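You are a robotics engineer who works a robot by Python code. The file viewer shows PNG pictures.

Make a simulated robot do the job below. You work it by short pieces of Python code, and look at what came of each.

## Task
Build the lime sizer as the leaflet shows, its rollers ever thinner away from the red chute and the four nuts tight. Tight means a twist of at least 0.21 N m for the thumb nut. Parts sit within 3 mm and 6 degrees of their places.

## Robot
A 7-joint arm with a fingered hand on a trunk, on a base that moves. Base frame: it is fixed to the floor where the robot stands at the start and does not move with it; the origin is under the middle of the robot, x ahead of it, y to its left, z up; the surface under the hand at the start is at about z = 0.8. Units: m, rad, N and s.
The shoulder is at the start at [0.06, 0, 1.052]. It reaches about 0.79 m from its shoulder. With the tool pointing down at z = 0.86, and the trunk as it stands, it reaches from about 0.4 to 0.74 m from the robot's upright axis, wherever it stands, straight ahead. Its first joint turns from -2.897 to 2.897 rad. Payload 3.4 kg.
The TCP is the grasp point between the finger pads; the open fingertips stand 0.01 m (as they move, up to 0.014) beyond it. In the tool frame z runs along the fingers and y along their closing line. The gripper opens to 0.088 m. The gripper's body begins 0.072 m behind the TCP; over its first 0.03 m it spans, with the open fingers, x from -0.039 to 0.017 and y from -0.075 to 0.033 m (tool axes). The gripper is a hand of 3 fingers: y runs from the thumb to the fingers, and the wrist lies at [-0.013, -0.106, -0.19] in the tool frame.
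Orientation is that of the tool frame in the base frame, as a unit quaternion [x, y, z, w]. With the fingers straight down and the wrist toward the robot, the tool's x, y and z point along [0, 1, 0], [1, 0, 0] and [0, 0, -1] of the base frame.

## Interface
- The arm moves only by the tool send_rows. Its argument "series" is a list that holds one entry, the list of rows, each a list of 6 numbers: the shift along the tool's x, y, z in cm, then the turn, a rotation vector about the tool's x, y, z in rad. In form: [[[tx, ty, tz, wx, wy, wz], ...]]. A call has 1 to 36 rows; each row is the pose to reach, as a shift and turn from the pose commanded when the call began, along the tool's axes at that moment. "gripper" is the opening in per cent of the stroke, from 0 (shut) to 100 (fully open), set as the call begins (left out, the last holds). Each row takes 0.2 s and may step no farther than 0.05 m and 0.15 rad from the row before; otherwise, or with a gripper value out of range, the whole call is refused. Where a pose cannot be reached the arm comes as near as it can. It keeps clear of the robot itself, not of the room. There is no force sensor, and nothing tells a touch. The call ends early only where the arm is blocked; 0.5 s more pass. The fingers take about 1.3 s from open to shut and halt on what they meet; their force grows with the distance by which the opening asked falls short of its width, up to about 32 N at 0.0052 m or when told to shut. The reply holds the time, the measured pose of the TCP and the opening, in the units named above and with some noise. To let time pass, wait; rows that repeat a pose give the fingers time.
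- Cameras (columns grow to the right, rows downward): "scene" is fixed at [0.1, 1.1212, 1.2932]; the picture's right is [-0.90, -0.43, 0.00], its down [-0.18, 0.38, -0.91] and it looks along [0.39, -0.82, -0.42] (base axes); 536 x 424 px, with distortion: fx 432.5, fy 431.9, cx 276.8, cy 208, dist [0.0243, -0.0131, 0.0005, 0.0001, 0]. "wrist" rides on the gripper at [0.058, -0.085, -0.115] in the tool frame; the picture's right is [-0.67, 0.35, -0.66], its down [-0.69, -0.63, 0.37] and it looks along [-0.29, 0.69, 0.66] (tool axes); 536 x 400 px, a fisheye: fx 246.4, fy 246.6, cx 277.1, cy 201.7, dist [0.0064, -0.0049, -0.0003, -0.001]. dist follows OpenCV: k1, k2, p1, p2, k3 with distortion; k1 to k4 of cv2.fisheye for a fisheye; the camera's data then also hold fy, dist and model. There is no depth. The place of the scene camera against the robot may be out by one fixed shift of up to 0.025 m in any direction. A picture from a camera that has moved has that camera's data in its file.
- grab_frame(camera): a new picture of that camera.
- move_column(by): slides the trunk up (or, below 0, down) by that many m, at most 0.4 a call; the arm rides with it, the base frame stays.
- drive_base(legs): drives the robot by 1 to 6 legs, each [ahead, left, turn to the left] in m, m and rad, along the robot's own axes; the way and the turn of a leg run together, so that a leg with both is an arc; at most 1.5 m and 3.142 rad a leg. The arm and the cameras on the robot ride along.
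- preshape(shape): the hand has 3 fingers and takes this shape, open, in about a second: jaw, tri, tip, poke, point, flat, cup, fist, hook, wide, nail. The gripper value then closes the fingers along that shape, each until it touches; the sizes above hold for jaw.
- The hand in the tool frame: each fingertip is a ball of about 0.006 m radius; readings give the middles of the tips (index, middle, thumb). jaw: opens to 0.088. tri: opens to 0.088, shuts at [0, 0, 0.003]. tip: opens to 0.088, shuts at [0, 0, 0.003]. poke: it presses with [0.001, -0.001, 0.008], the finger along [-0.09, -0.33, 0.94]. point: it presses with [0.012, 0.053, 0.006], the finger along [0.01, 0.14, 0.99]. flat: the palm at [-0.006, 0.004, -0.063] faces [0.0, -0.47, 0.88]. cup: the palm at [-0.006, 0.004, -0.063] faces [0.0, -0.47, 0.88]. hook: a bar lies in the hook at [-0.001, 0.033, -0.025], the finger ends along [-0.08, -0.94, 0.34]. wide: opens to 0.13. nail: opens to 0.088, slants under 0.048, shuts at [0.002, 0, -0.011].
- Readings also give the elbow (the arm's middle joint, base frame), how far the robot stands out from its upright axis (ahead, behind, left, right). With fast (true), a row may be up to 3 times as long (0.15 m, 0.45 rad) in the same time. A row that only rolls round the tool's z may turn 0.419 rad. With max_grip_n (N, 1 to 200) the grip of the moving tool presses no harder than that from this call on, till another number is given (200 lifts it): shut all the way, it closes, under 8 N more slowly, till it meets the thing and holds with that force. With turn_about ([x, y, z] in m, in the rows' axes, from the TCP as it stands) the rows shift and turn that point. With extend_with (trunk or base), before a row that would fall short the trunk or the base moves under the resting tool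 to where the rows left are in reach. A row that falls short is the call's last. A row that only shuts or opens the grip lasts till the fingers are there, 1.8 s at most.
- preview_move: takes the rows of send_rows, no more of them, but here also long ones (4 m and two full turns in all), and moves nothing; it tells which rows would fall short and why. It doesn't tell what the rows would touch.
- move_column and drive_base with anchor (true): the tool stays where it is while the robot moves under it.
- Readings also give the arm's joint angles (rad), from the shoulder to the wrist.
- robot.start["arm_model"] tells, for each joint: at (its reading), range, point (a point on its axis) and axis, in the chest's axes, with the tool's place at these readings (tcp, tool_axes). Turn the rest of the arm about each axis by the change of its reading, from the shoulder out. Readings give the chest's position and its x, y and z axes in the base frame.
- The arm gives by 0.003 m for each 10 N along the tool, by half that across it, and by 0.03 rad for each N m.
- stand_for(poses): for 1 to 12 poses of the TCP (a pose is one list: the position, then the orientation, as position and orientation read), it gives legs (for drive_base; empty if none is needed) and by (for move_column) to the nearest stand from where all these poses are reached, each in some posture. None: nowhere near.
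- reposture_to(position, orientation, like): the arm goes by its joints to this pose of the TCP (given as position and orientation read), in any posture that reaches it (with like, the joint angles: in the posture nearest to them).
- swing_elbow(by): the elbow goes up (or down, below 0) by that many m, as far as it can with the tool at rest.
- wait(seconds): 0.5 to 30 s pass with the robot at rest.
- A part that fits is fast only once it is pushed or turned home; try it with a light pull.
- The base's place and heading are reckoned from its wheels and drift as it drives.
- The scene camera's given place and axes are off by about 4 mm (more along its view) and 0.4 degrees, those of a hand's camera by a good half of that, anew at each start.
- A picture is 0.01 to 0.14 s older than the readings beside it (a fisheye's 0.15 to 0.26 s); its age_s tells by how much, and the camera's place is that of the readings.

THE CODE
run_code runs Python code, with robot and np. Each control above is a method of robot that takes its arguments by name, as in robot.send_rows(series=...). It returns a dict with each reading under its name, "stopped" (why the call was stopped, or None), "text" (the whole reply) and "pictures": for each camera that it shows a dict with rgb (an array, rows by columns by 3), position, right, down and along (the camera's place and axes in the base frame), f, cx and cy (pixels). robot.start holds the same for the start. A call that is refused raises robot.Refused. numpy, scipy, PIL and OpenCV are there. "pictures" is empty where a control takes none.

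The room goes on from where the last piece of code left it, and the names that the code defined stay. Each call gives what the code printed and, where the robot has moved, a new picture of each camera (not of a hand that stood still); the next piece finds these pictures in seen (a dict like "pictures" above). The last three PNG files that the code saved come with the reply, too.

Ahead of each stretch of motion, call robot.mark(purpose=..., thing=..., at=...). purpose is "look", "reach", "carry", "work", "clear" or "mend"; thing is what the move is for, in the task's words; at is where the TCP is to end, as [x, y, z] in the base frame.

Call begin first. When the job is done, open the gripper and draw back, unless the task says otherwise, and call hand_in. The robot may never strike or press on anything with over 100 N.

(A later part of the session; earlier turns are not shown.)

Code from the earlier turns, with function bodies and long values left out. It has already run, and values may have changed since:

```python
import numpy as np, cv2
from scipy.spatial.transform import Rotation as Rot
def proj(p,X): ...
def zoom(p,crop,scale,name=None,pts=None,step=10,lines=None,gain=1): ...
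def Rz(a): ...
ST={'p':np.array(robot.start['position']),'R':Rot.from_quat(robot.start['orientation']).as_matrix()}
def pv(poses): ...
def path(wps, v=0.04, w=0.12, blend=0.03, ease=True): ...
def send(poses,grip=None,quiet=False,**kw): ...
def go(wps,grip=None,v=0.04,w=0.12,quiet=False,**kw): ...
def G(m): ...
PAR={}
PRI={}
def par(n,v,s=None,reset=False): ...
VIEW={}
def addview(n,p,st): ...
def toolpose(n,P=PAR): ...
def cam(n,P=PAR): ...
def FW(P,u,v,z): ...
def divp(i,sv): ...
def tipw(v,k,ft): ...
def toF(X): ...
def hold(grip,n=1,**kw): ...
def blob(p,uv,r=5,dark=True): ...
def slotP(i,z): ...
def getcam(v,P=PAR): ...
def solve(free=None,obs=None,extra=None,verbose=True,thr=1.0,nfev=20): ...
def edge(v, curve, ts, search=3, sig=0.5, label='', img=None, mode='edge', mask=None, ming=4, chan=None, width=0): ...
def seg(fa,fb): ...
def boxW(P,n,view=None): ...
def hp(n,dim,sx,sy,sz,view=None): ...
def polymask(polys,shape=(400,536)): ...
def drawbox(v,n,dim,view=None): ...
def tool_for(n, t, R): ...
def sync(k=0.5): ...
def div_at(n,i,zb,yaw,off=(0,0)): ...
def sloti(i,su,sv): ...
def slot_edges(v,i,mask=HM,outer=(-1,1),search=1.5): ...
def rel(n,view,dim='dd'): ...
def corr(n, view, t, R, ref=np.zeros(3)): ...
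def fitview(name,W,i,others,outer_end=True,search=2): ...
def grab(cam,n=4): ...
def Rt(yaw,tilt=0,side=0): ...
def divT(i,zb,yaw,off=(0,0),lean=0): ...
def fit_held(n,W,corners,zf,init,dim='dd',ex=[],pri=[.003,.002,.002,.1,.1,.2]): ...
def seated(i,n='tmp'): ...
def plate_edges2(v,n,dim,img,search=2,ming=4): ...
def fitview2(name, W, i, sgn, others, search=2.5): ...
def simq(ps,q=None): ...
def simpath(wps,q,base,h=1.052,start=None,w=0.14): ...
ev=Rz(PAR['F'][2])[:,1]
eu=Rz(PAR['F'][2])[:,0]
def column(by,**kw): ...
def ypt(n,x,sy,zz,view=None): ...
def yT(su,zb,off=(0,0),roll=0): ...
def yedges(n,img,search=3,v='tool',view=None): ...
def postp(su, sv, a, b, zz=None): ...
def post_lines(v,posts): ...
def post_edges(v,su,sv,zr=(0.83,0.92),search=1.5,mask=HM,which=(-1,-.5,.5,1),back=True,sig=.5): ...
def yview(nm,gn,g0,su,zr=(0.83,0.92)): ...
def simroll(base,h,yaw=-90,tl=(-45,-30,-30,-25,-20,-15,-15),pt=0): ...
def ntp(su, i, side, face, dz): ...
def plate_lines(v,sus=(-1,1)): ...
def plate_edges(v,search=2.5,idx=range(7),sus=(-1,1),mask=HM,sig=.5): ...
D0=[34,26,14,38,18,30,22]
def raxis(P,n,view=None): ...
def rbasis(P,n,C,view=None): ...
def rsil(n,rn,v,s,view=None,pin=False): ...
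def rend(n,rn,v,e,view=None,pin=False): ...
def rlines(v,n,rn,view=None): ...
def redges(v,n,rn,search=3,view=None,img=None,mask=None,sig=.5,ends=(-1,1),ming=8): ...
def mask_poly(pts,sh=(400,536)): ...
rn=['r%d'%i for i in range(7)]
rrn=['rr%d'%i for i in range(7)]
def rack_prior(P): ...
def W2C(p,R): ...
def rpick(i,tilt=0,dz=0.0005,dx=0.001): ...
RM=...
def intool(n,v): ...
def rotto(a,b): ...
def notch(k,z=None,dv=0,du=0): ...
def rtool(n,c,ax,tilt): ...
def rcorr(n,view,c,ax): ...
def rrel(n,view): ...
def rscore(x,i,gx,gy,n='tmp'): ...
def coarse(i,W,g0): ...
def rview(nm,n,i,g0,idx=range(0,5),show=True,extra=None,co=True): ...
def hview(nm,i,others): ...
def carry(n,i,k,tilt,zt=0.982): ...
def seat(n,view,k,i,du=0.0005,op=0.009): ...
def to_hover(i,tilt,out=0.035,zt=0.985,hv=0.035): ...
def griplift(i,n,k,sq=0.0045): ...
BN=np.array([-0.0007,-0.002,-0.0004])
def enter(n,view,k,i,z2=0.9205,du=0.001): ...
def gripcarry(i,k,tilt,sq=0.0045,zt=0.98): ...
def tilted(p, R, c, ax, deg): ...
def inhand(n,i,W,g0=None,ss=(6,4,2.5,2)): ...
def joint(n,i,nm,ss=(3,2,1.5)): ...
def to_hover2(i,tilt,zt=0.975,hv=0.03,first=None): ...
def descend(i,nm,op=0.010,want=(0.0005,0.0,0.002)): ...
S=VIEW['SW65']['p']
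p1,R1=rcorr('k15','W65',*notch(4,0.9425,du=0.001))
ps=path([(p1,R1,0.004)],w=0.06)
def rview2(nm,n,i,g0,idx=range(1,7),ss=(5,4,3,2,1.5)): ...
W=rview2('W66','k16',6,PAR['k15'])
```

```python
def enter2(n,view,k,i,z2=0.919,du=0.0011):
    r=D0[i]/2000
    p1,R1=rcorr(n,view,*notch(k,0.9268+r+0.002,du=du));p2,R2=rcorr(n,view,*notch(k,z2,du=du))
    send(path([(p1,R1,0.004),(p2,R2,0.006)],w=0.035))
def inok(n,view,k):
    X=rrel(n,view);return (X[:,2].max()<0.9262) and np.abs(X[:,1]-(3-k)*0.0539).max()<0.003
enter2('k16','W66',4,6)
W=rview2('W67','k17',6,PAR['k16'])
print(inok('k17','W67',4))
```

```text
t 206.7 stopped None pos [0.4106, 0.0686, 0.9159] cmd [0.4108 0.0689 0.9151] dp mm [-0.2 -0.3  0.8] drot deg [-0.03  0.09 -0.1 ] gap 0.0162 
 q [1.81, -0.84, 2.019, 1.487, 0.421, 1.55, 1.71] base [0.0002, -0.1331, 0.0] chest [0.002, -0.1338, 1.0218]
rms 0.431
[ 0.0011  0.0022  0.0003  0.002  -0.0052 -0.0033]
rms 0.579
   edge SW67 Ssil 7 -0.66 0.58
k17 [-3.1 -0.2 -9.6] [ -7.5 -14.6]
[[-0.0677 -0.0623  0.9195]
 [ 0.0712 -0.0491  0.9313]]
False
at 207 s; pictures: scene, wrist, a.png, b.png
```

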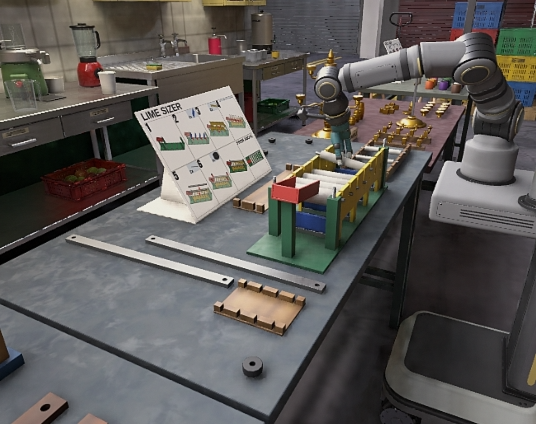

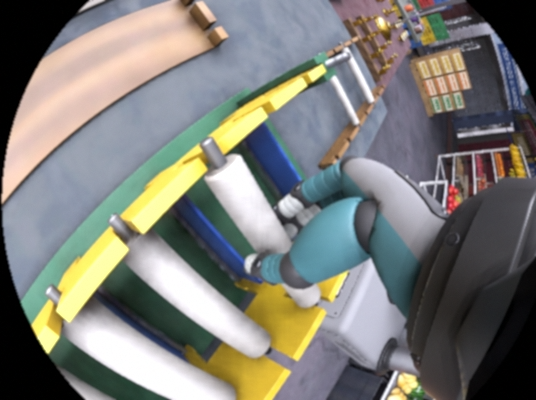

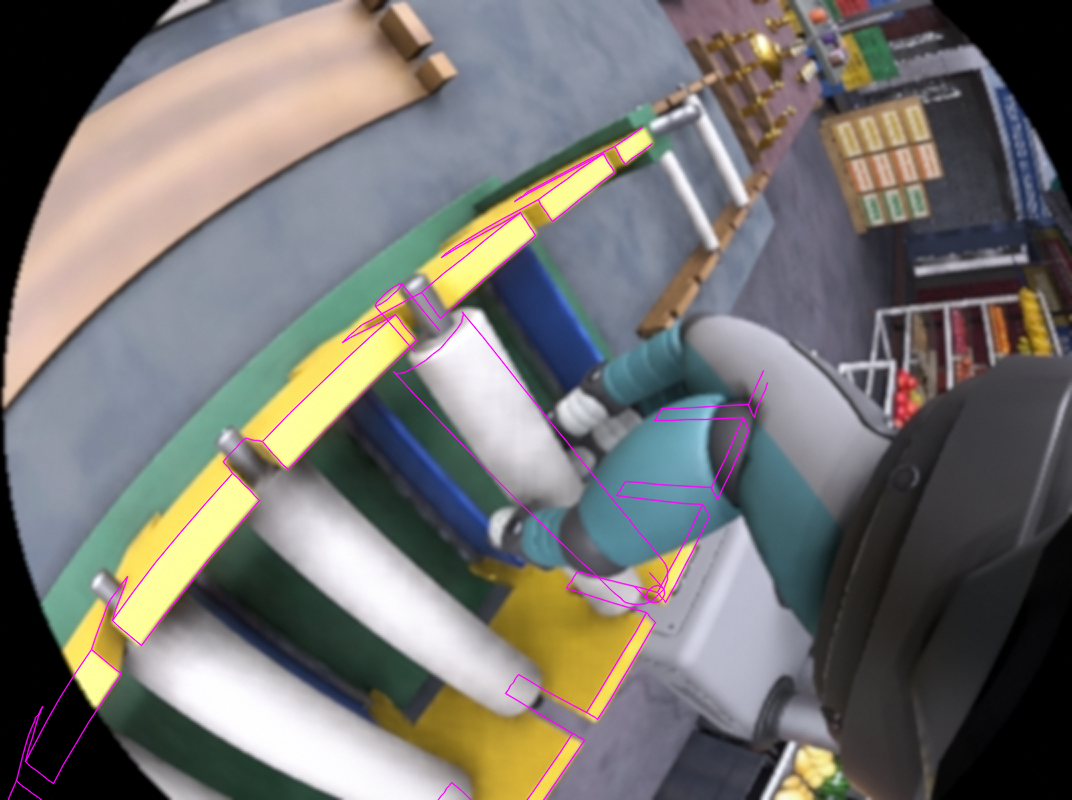

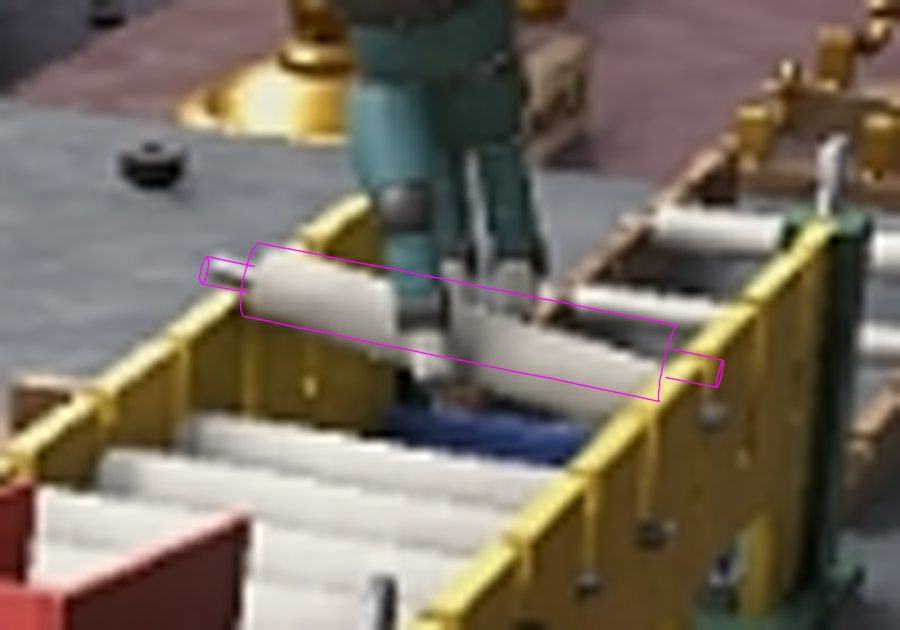

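```python
PAR['k17']=PAR['k16'].copy();PAR['k17'][4]=np.radians(-20.5);PAR['k17'][0]=-0.0033
joint('k17',6,'W67',ss=(5,4,3,2,1.5));S=VIEW['SW67']['p']
zoom(W,(150,110,380,350),4,'a.png',step=0,lines=rlines('tool','k17','rr6')+plate_lines('W67'))
zoom(S,(310,130,390,190),11,'b.png',step=0,lines=rlines('SW67','k17','rr6','W67'))
zoom(W,(185,125,255,195),13,'c.png',step=0)
```

```text
rms 0.471
k17 [-3.4  0.1 -4.2] [ -3.   -20.34]
[[-0.0688 -0.0542  0.9091]
 [ 0.0694 -0.055   0.9314]]
at 207 s; pictures: a.png, b.png, c.png
```

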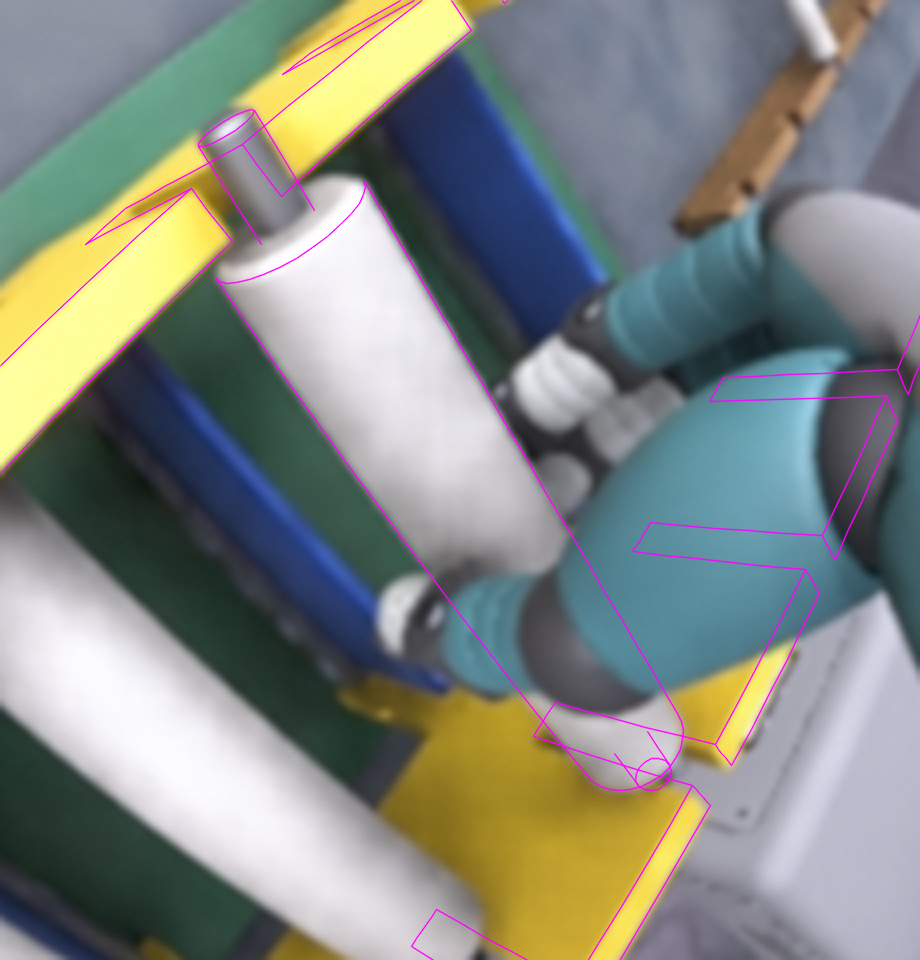

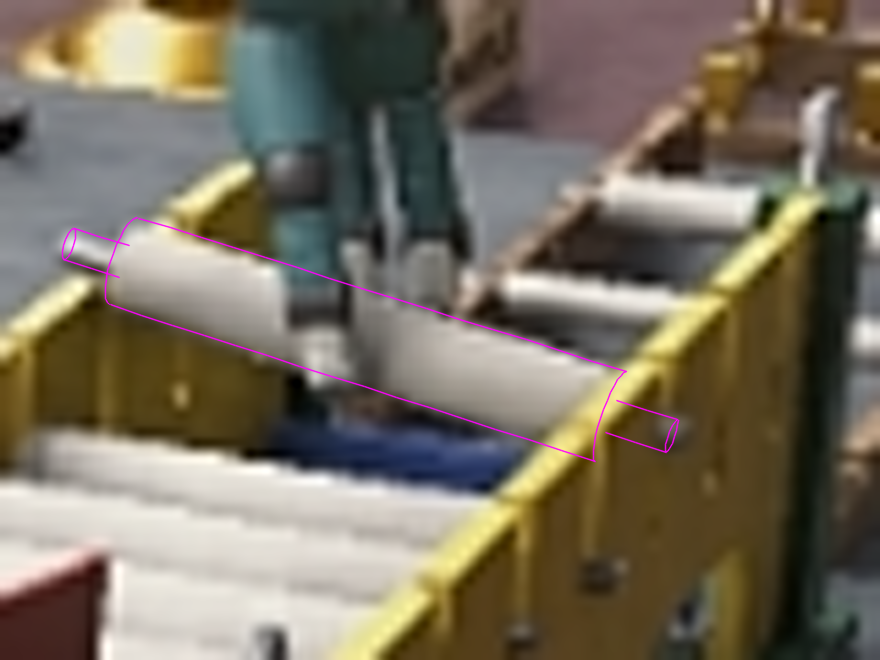

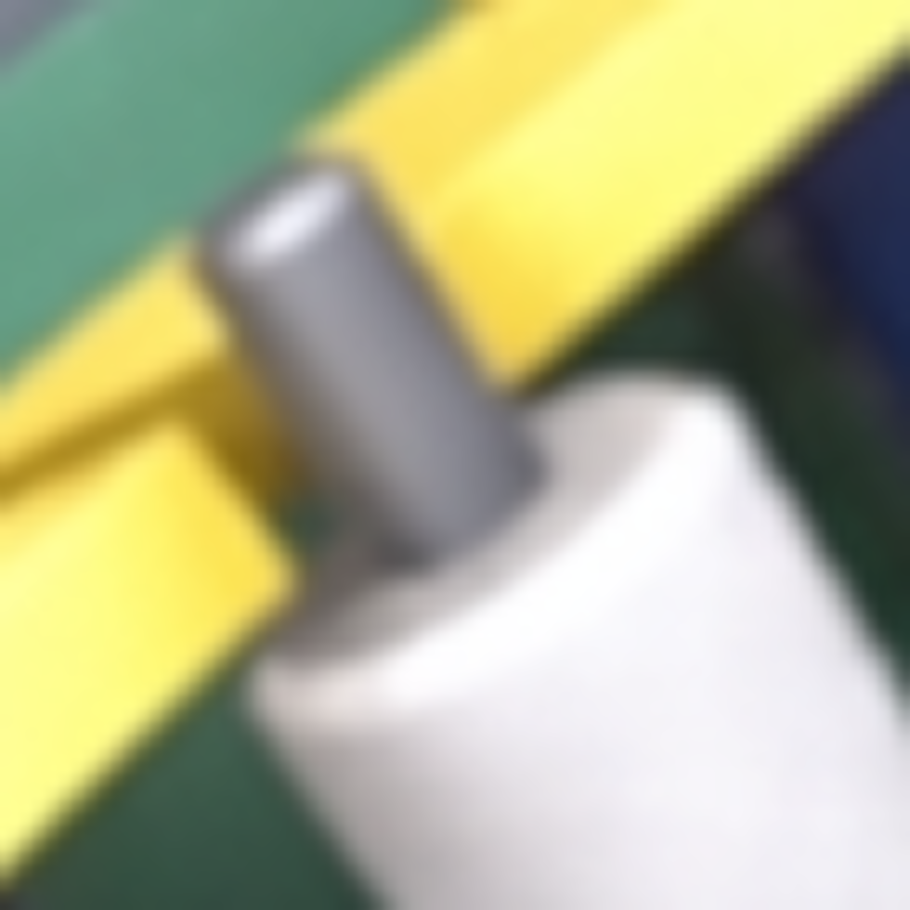

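```python
robot.mark(purpose='mend',thing='22 mm white roller',at=[0.409,0.07,0.912])
p2,R2=rcorr('k17','W67',*notch(4,0.9145,du=-0.0006,dv=0.0003))
ps=path([(p2,R2,0.004)],w=0.05);simq(ps);send(ps)
W=rview2('W68','k18',6,PAR['k17']);print(inok('k18','W68',4))
```

```text
sim: q end [ 1.95 -0.91  2.1   1.35  0.45  1.7   1.64] max err 0.0001 elbow end [0.17  0.056 1.168] min elbow z 1.168 max step 0.04
t 208.1 stopped None pos [0.4084, 0.0693, 0.911] cmd [0.4091 0.0694 0.909 ] dp mm [-0.7 -0.1  2. ] drot deg [-0.11  0.33 -0.29] gap 0.0162 
 q [1.953, -0.915, 2.098, 1.346, 0.454, 1.71, 1.634] base [0.0002, -0.1331, 0.0] chest [0.0022, -0.1338, 1.0218]
rms 0.562
[ 0.0016  0.003   0.0004  0.0003 -0.0121 -0.0024]
rms 0.669
   edge tool k18 sil-1 1 -0.72 0.0
   edge tool pin 1 0.81 0.0
k18 [-1.4  0.6  4.2] [  0.22 -20.58]
[[-0.0711 -0.0498  0.9072]
 [ 0.0687 -0.0561  0.9065]]
False
at 208 s; pictures: scene, wrist, a.png, b.png
```

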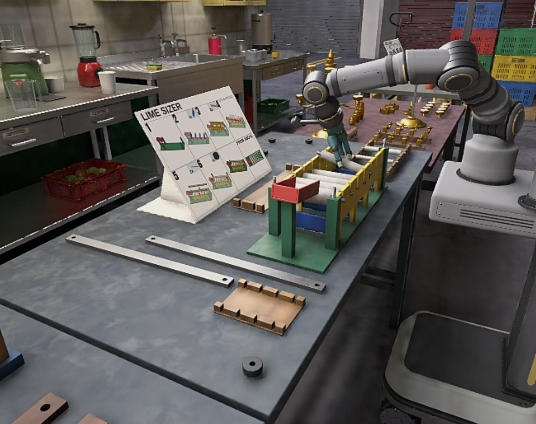

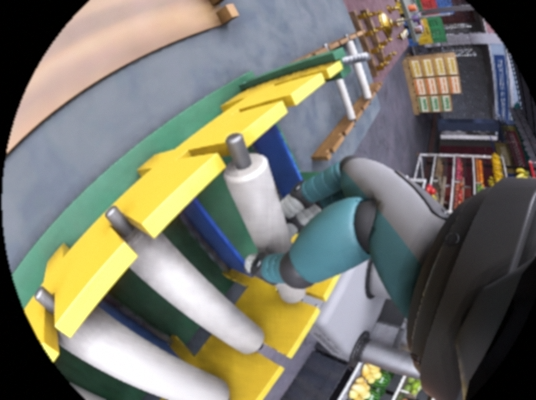

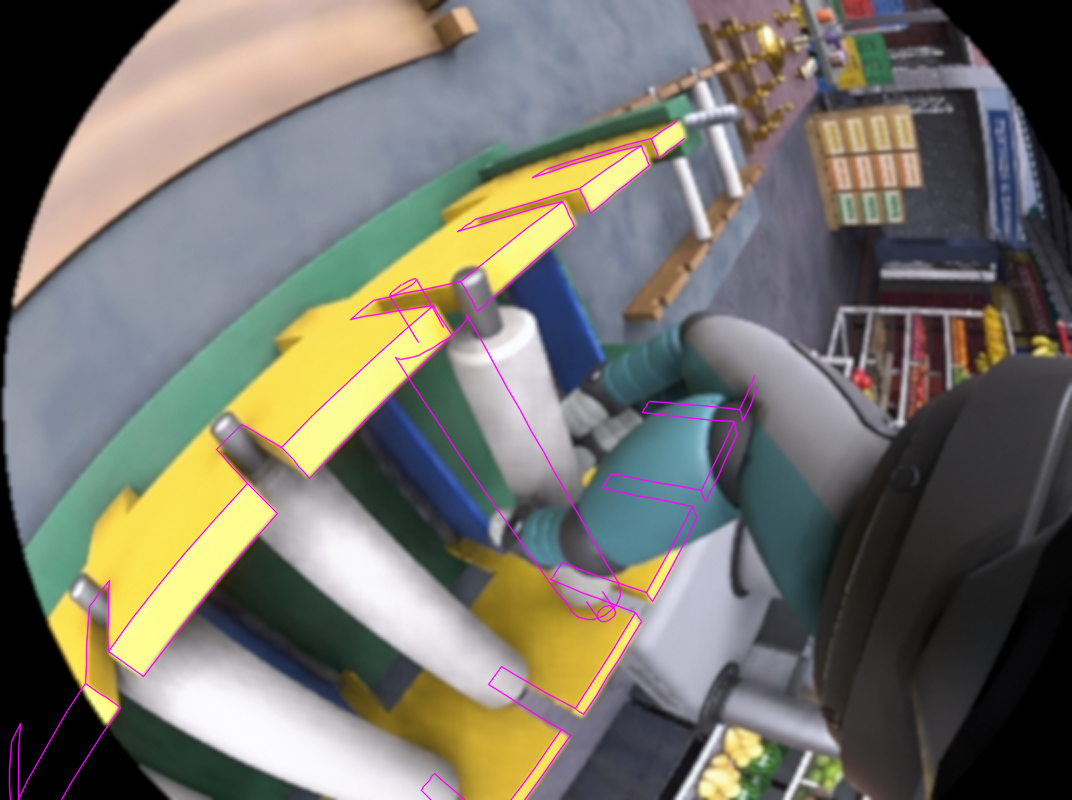

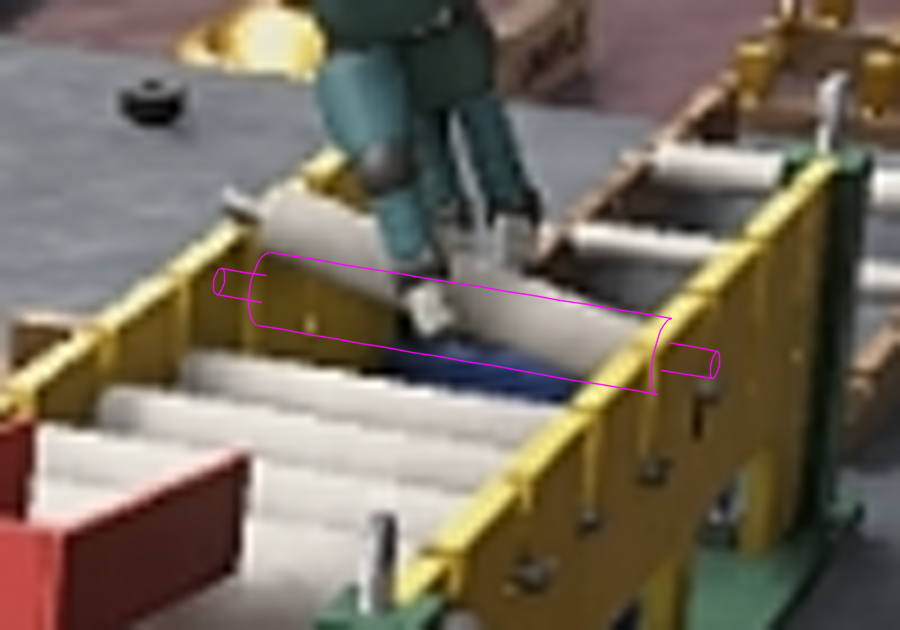

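```python
PAR['k18']=PAR['k17'].copy();PAR['k18'][4]=np.radians(-32);PAR['k18'][0]=-0.004;PAR['k18'][3]=np.radians(-2)
PAR['k18']=coarse(6,W,PAR['k18']);print(PAR['k18'])
joint('k18',6,'W68',ss=(5,4,3,2,1.5));S=VIEW['SW68']['p']
zoom(W,(150,110,380,350),4,'a.png',step=0,lines=rlines('tool','k18','rr6')+plate_lines('W68'))
zoom(S,(310,135,390,195),11,'b.png',step=0,lines=rlines('SW68','k18','rr6','W68'))
zoom(W,(200,120,270,190),13,'c.png',step=10)
```

```text
[-0.0045  0.0038 -0.0023  0.0054 -0.4863]
rms 0.457
   edge SW68 Ssil 9 -0.67 0.27
k18 [-4.5 -0.3 -4.9] [ -4.58 -32.37]
[[-0.0693 -0.0526  0.9017]
 [ 0.0675 -0.0565  0.9312]]
at 208 s; pictures: a.png, b.png, c.png
```

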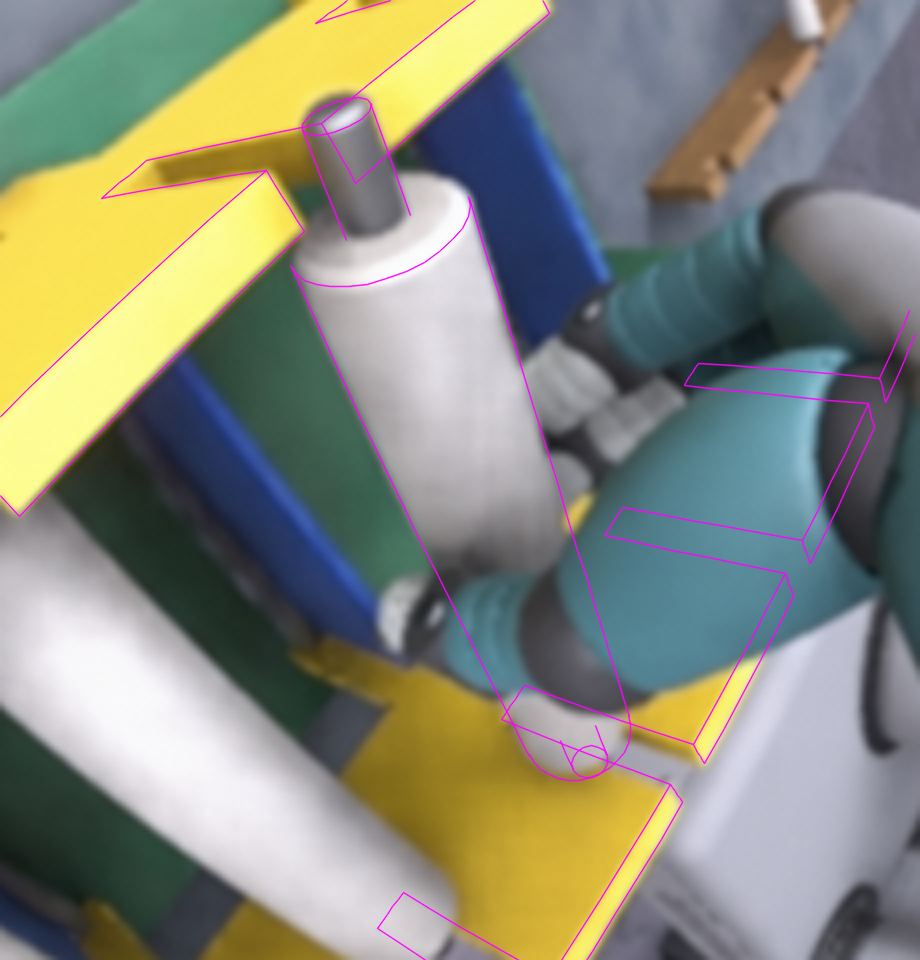

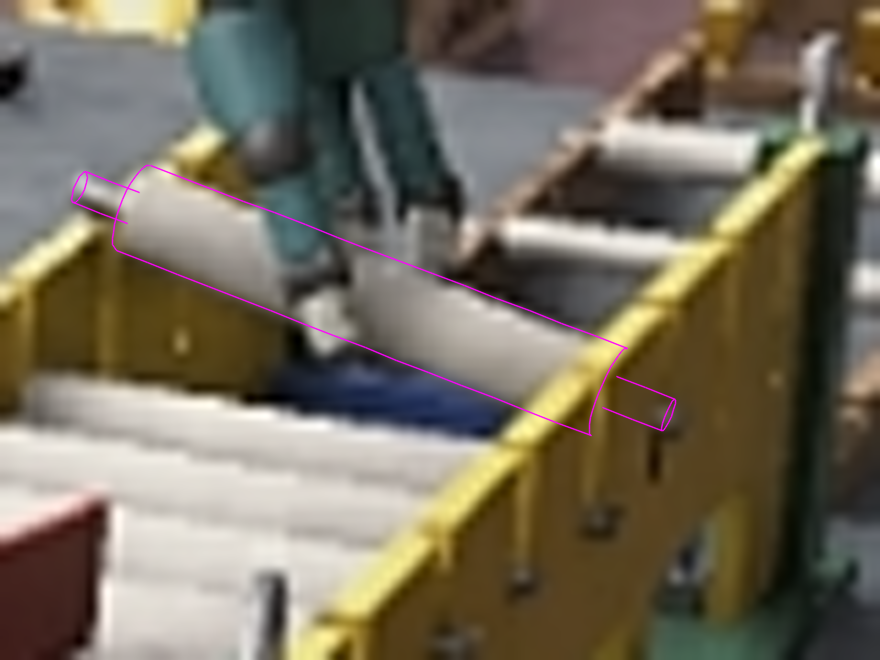

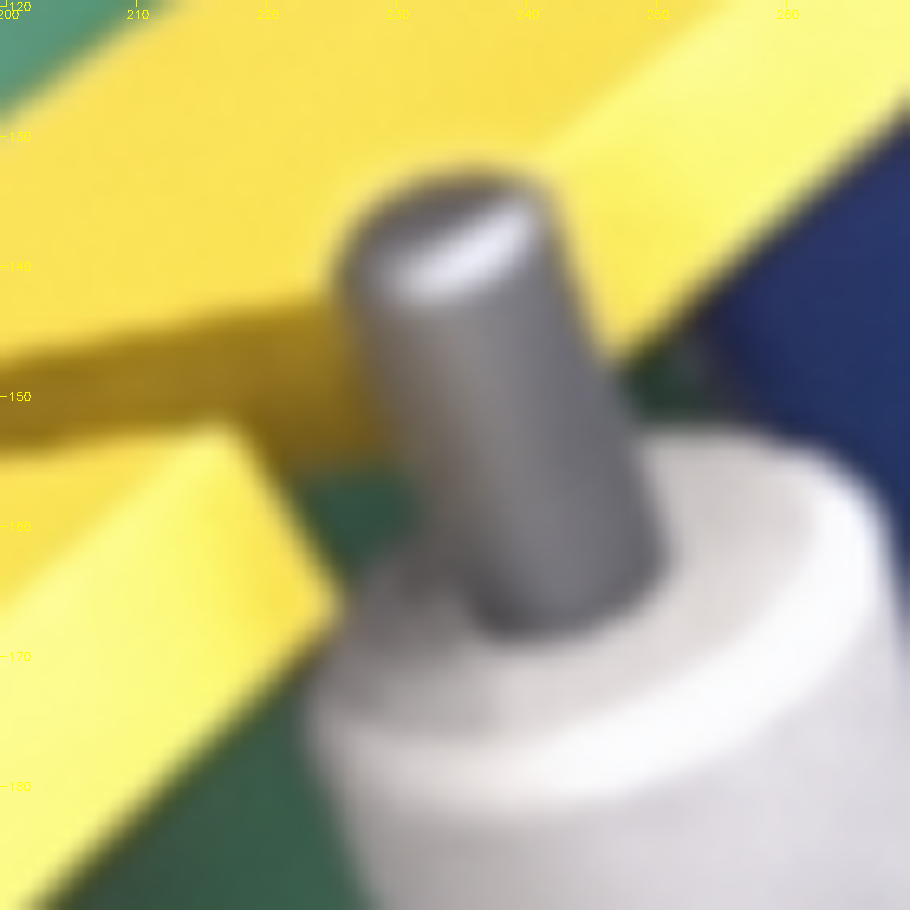

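```python
cb,ab=raxis(PAR,'k18','W68');tt,_=toolpose('W68');D=Rz(np.radians(2.2))
p1=ST['p']+(cb+D@(tt-cb)-tt)+ev*0.0013+eu*0.0005;R1=D@ST['R']
ps=[(p1+[0,0,0.001],R1),(p1,R1)]+[(p1-[0,0,d],R1) for d in(0.003,0.007,0.011,0.014)];simq(ps);send(ps)
W=grab('wrist',3);g=coarse(6,W,PAR['k18']);g[1:3]=[0,-0.004]
W=rview2('W69','k19',6,g);print(inok('k19','W69',4))
```

```text
sim: q end [ 1.94 -0.93  2.11  1.36  0.45  1.66  1.61] max err 0.0001 elbow end [0.17  0.06  1.163] min elbow z 1.163 max step 0.03
t 209.7 stopped None pos [0.4071, 0.0693, 0.8951] cmd [0.4096 0.0708 0.895 ] dp mm [-2.5 -1.5  0.1] drot deg [-0.21  0.18  0.21] gap 0.0162 
 q [1.943, -0.935, 2.107, 1.363, 0.456, 1.67, 1.602] base [0.0002, -0.1331, 0.0] chest [0.0021, -0.1338, 1.0218]
rms 0.514
[ 0.0006  0.002   0.0016 -0.0032 -0.0061 -0.0026]
rms 0.486
   edge SW69 Ssil 2 0.71 0.51
k19 [-2.9  2.  -2.8] [  0.71 -22.25]
[[-0.0709 -0.0544  0.8998]
 [ 0.069  -0.0565  0.9016]]
True
at 210 s; pictures: scene, wrist, a.png, b.png
```

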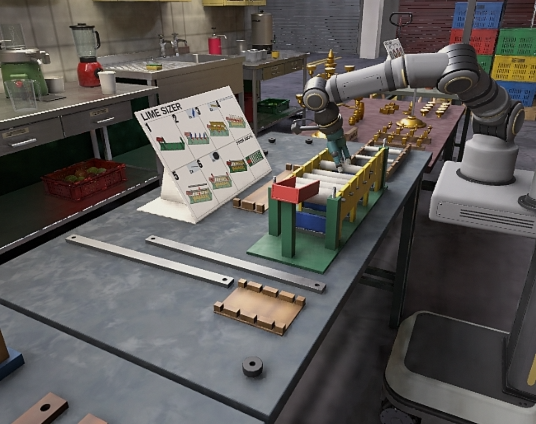

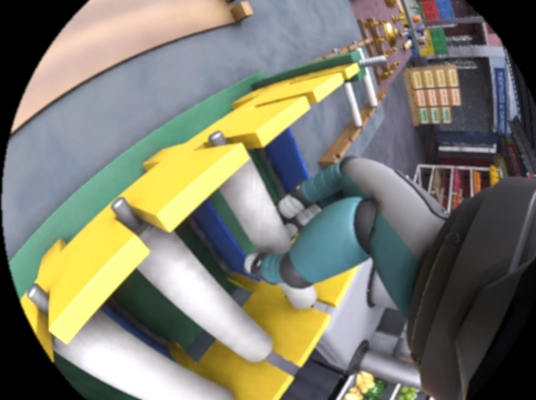

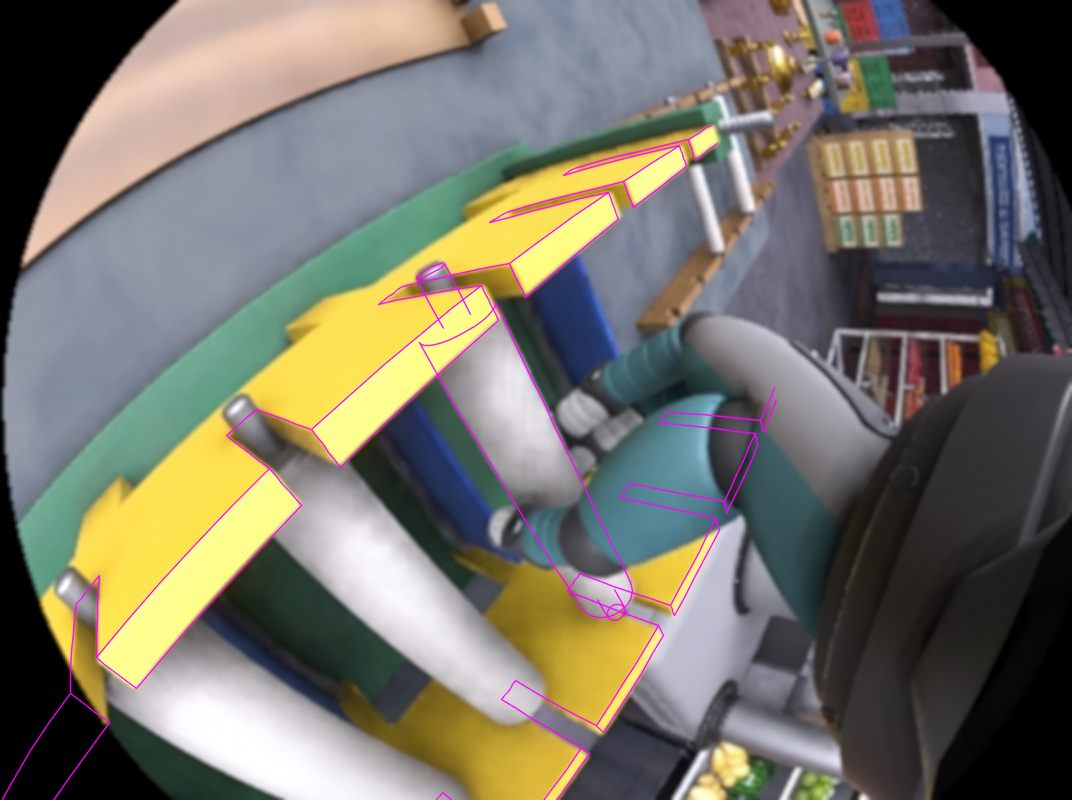

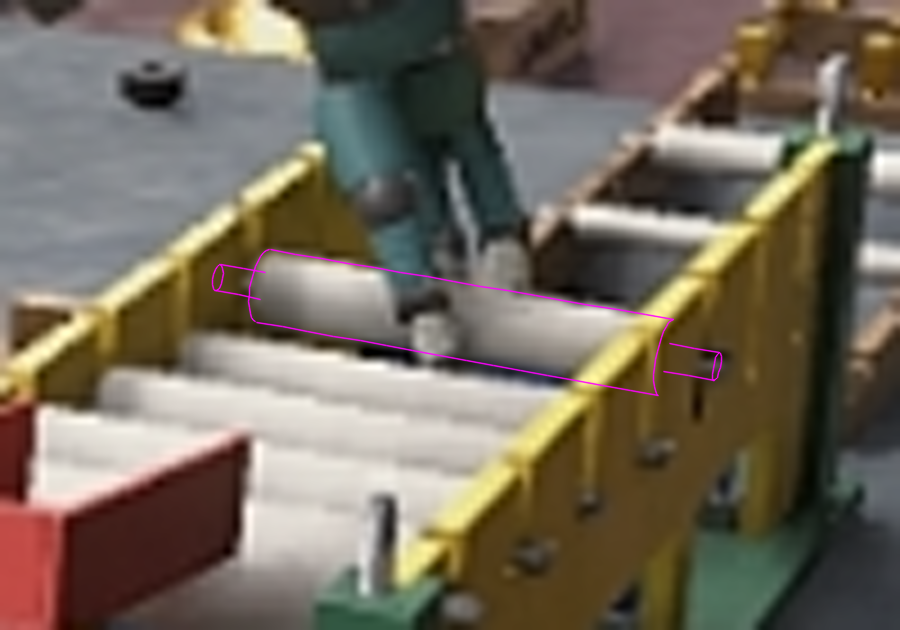

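```python
robot.mark(purpose='carry',thing='22 mm white roller',at=[0.409,0.07,0.884])
p1=ST['p']+[0.0008,0.0005,-0.013];send(path([(p1,ST['R'],0.005)]))
robot.mark(purpose='clear',thing='22 mm white roller',at=list(map(float,p1+[0,0,0.05])));hold(G(0.031))
S=grab('scene',3);zoom(S,(280,150,390,220),9,'b.png',step=0)
ps=to_hover2(4,0,first=(0.002,-0.008,0.03));o=simq(ps);t=pv(ps);print(t)
if t.startswith('every'):
    robot.mark(purpose='reach',thing='18 mm white roller',at=[0.396,-0.369,0.828])
    send(ps);W=hview('W70',4,[2,4])
```

```text
t 210.8 stopped None pos [0.4096, 0.07, 0.8832] cmd [0.4104 0.0713 0.882 ] dp mm [-0.8 -1.3  1.2] drot deg [-0.12  0.31  0.1 ] gap 0.0162 
 q [1.951, -0.963, 2.119, 1.36, 0.473, 1.649, 1.604] base [0.0002, -0.1331, 0.0] chest [0.0022, -0.1338, 1.0218]
t 211.9 stopped None pos [0.4097, 0.0701, 0.8835] cmd [0.4104 0.0713 0.882 ] dp mm [-0.7 -1.2  1.5] drot deg [-0.21  0.18  0.21] gap 0.0288 
 q [1.951, -0.963, 2.119, 1.36, 0.473, 1.649, 1.604] base [0.0002, -0.1331, 0.0] chest [0.0021, -0.1338, 1.0218]
sim: q end [ 2.52 -0.68  1.99  2.09  0.    0.5   1.25] max err 0.0001 elbow end [ 0.222 -0.058  1.216] min elbow z 1.16 max step 0.21
every row is in reach
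fingertips at the last pose, as now bent (base frame): [[0.399, -0.391, 0.853], [0.385, -0.391, 0.854], [0.396, -0.348, 0.854]]
t 216.0 stopped None pos [0.3954, -0.3704, 0.856] cmd [ 0.3952 -0.3692  0.8568] dp mm [ 0.2 -1.2 -0.8] drot deg [ 0.    0.23 -0.08] gap 0.029 
 q [2.52, -0.698, 1.986, 2.079, 0.04, 0.508, 1.222] base [0.0002, -0.1331, 0.0] chest [0.0009, -0.1343, 1.0221]
rms 0.314
[-0.0026  0.0023  0.0012 -0.0001 -0.     -0.0021] [-0.001  -0.0009  0.0286 -0.0048 -0.0014]
at 216 s; pictures: scene, wrist, b.png, a.png
```

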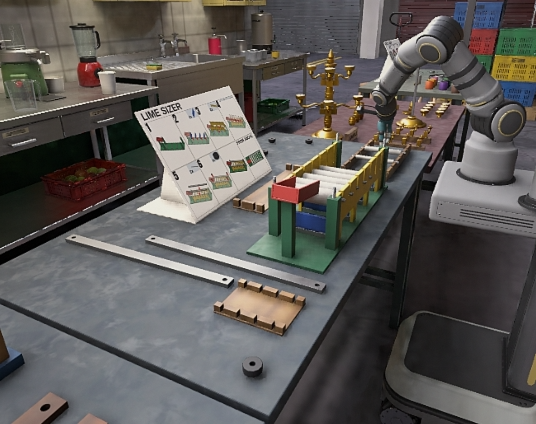

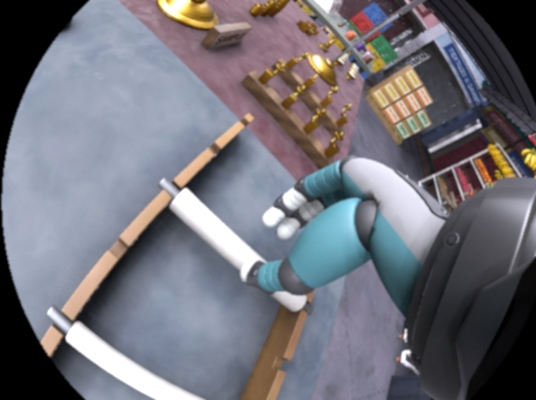

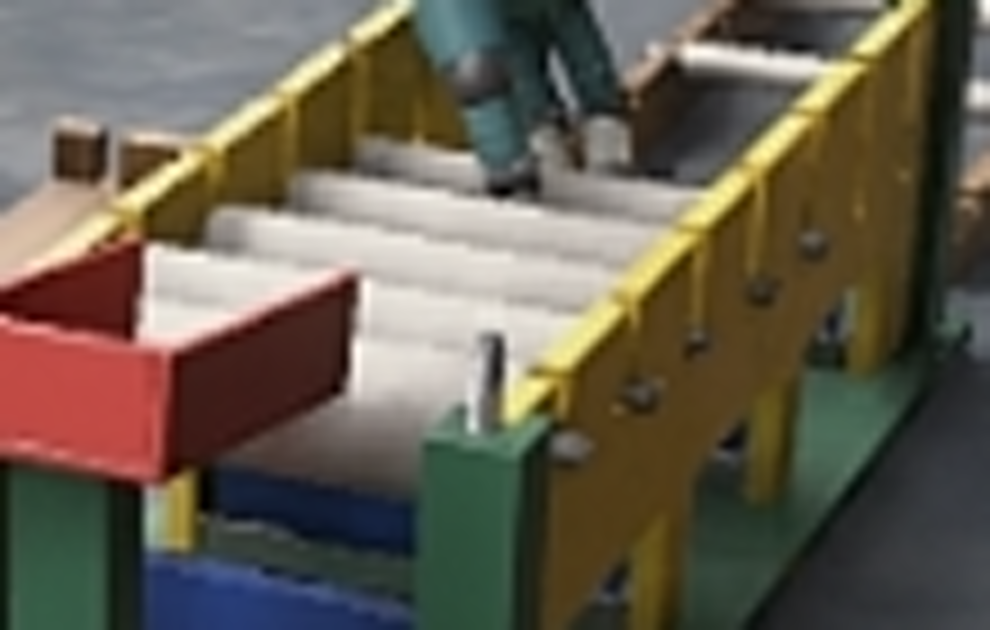

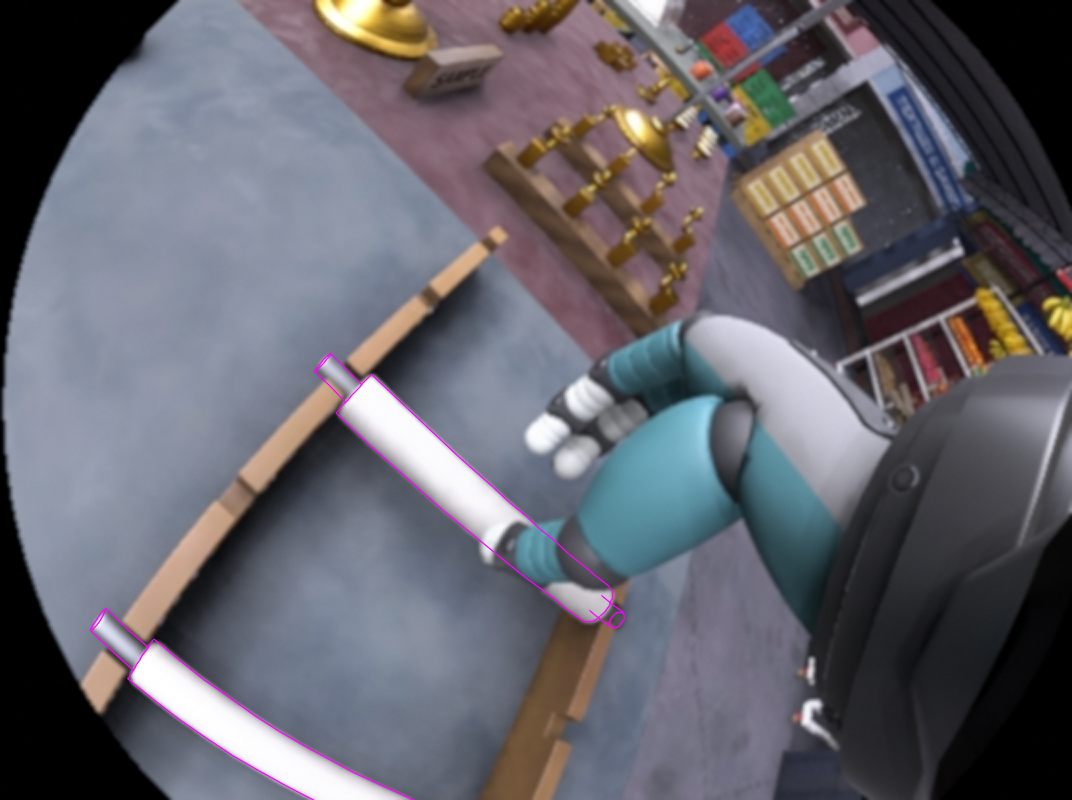

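```python
descend(4,'W70',want=(0.0005,0,-0.003))
def griplift(i,n,k,sq=0.0045,g=(0,0,0.001,0,0)):
    hold(G(D0[i]/1000-sq),quiet=True)
    robot.mark(purpose='carry',thing='%d mm white roller'%D0[i],at=list(map(float,notch(k)[0])))
    p,R=ST['p'],ST['R']
    go([(p+[0,0,0.015],R,0.008),(p+[0,0.005,0.05],R,0.02)]);print(ST['r']['fingertips'])
    W=grab('wrist',3);inhand(n,i,W,coarse(i,W,g),ss=(3,2.5,2))
    zoom(W,(130,110,370,340),4,'a.png',step=0,lines=rlines('tool',n,rrn[i]));return W
W=griplift(4,'k20',5,sq=0.006,g=(0,0,-0.003,0,0))
```

```text
sim: q end [ 2.57 -0.76  2.06  2.1   0.08  0.43  1.24] max err 0.0001 elbow end [ 0.239 -0.056  1.2  ] min elbow z 1.2 max step 0.03
t 217.4 stopped None pos [0.3931, -0.3692, 0.8243] cmd [ 0.3938 -0.3682  0.8251] dp mm [-0.7 -1.  -0.8] drot deg [ 0.    0.23 -0.2 ] gap 0.0271 
 q [2.581, -0.75, 2.077, 2.094, 0.044, 0.431, 1.272] base [0.0002, -0.1331, 0.0] chest [0.001, -0.1342, 1.0218]
t 220.3 stopped None pos [0.395, -0.3642, 0.8724] cmd [ 0.3938 -0.3632  0.8751] dp mm [ 1.2 -1.  -2.7] drot deg [ 0.    0.11 -0.08] gap 0.0122 
 q [2.452, -0.649, 1.929, 2.084, -0.007, 0.559, 1.244] base [0.0002, -0.1331, 0.0] chest [0.0008, -0.1342, 1.0218]
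[[0.005, 0.0114, 0.0039], [-0.0096, 0.0124, 0.0033], [-0.0004, -0.0127, 0.002]]
rms 0.417
   edge tool pin 2 1.08 0.13
k20 [ 1.3  0.9 -5.1] [-2.97  8.  ] sd [0.2 0.6 0.8] [0.69 0.99]
at 220 s; pictures: scene, wrist, a.png
```

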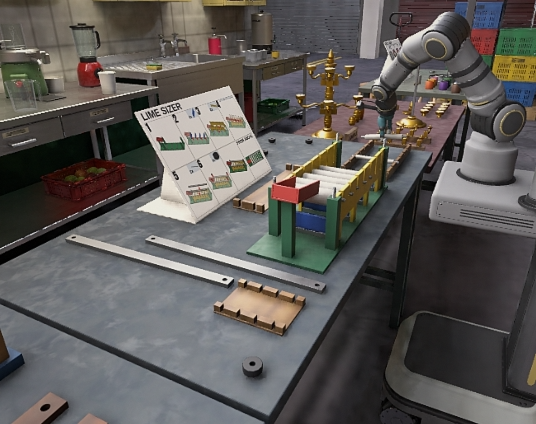

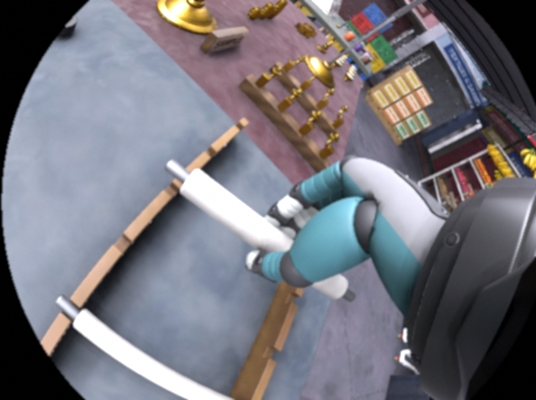

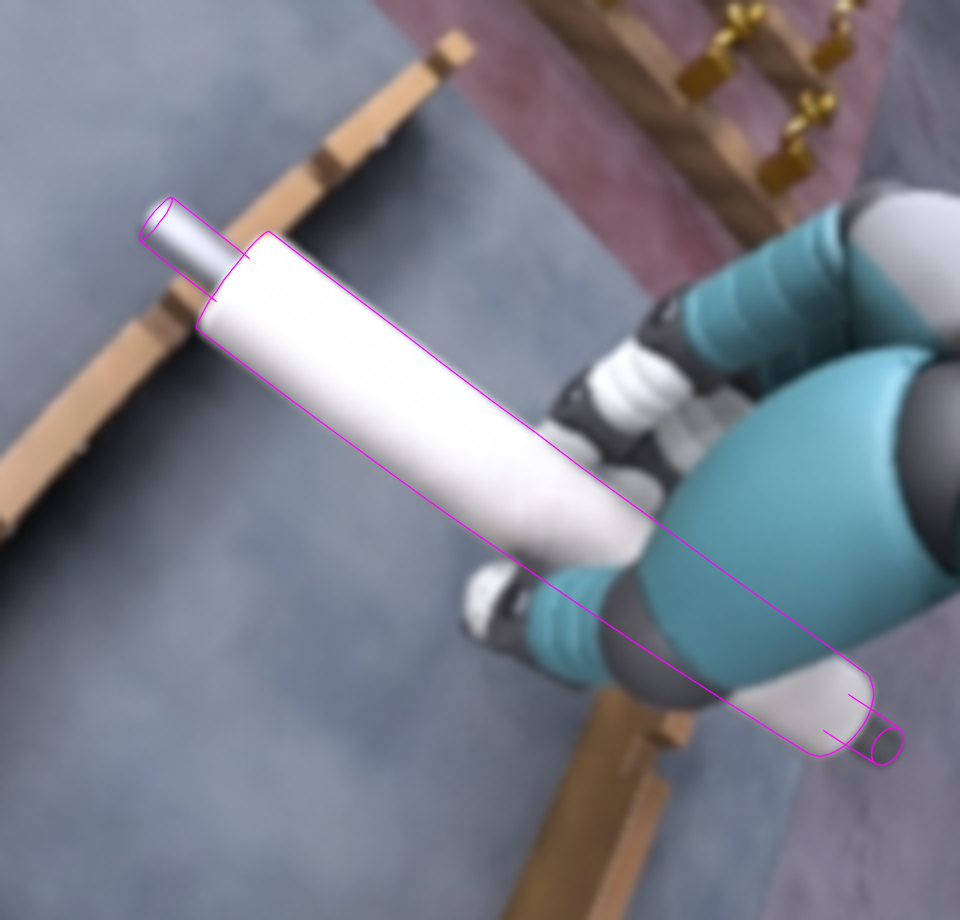

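```python
def carry2(n,k,tilt,zh=0.953,zt=0.99):
    p0,R0=ST['p'],ST['R'];pH,RH=rtool(n,*notch(k,zh),tilt);pH=pH+BN
    Rm=Rot.from_rotvec(0.5*Rot.from_matrix(RH@R0.T).as_rotvec()).as_matrix()@R0
    wps=[((p0[0]+0.003,p0[1]+0.045,0.93),Rm),((0.403,-0.135,zt),RH),((pH[0],max(pH[1]-0.025,-0.055),zt),RH),(pH+[0,0,0.008],RH,0.025),(pH,RH,0.008)]
    ps=path(wps,v=0.045);ps.append(ps[-1]);o=simq(ps);assert max(a[1] for a in o)<0.001;send(ps)
carry2('k20',5,-15)
W=grab('wrist',3);g=coarse(4,W,PAR['k20']);print(g);g[1:3]=[0,-0.004]
W=rview2('W71','k21',4,g)
```

```text
sim: q end [ 1.42 -0.7   1.68  1.86  0.32  1.25  1.87] max err 0.0001 elbow end [0.07  0.039 1.219] min elbow z 1.219 max step 0.24
t 223.8 stopped None pos [0.4061, 0.0159, 0.9472] cmd [0.4059 0.0178 0.9477] dp mm [ 0.2 -1.9 -0.5] drot deg [-0.06 -0.06  0.12] gap 0.0122 
 q [1.417, -0.719, 1.66, 1.864, 0.337, 1.255, 1.852] base [0.0002, -0.1331, 0.0] chest [0.0004, -0.135, 1.0218]
[ 0.0015  0.0007 -0.0039 -0.0024  0.1772]
rms 0.478
[ 0.0012  0.0024 -0.002   0.0009 -0.0026 -0.0005]
rms 0.337
k21 [ 1.4  0.  -5.8] [-2.76  7.26]
[[-0.0699 -0.1077  0.9508]
 [ 0.0701 -0.1073  0.9526]]
at 224 s; pictures: scene, wrist, a.png, b.png
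```

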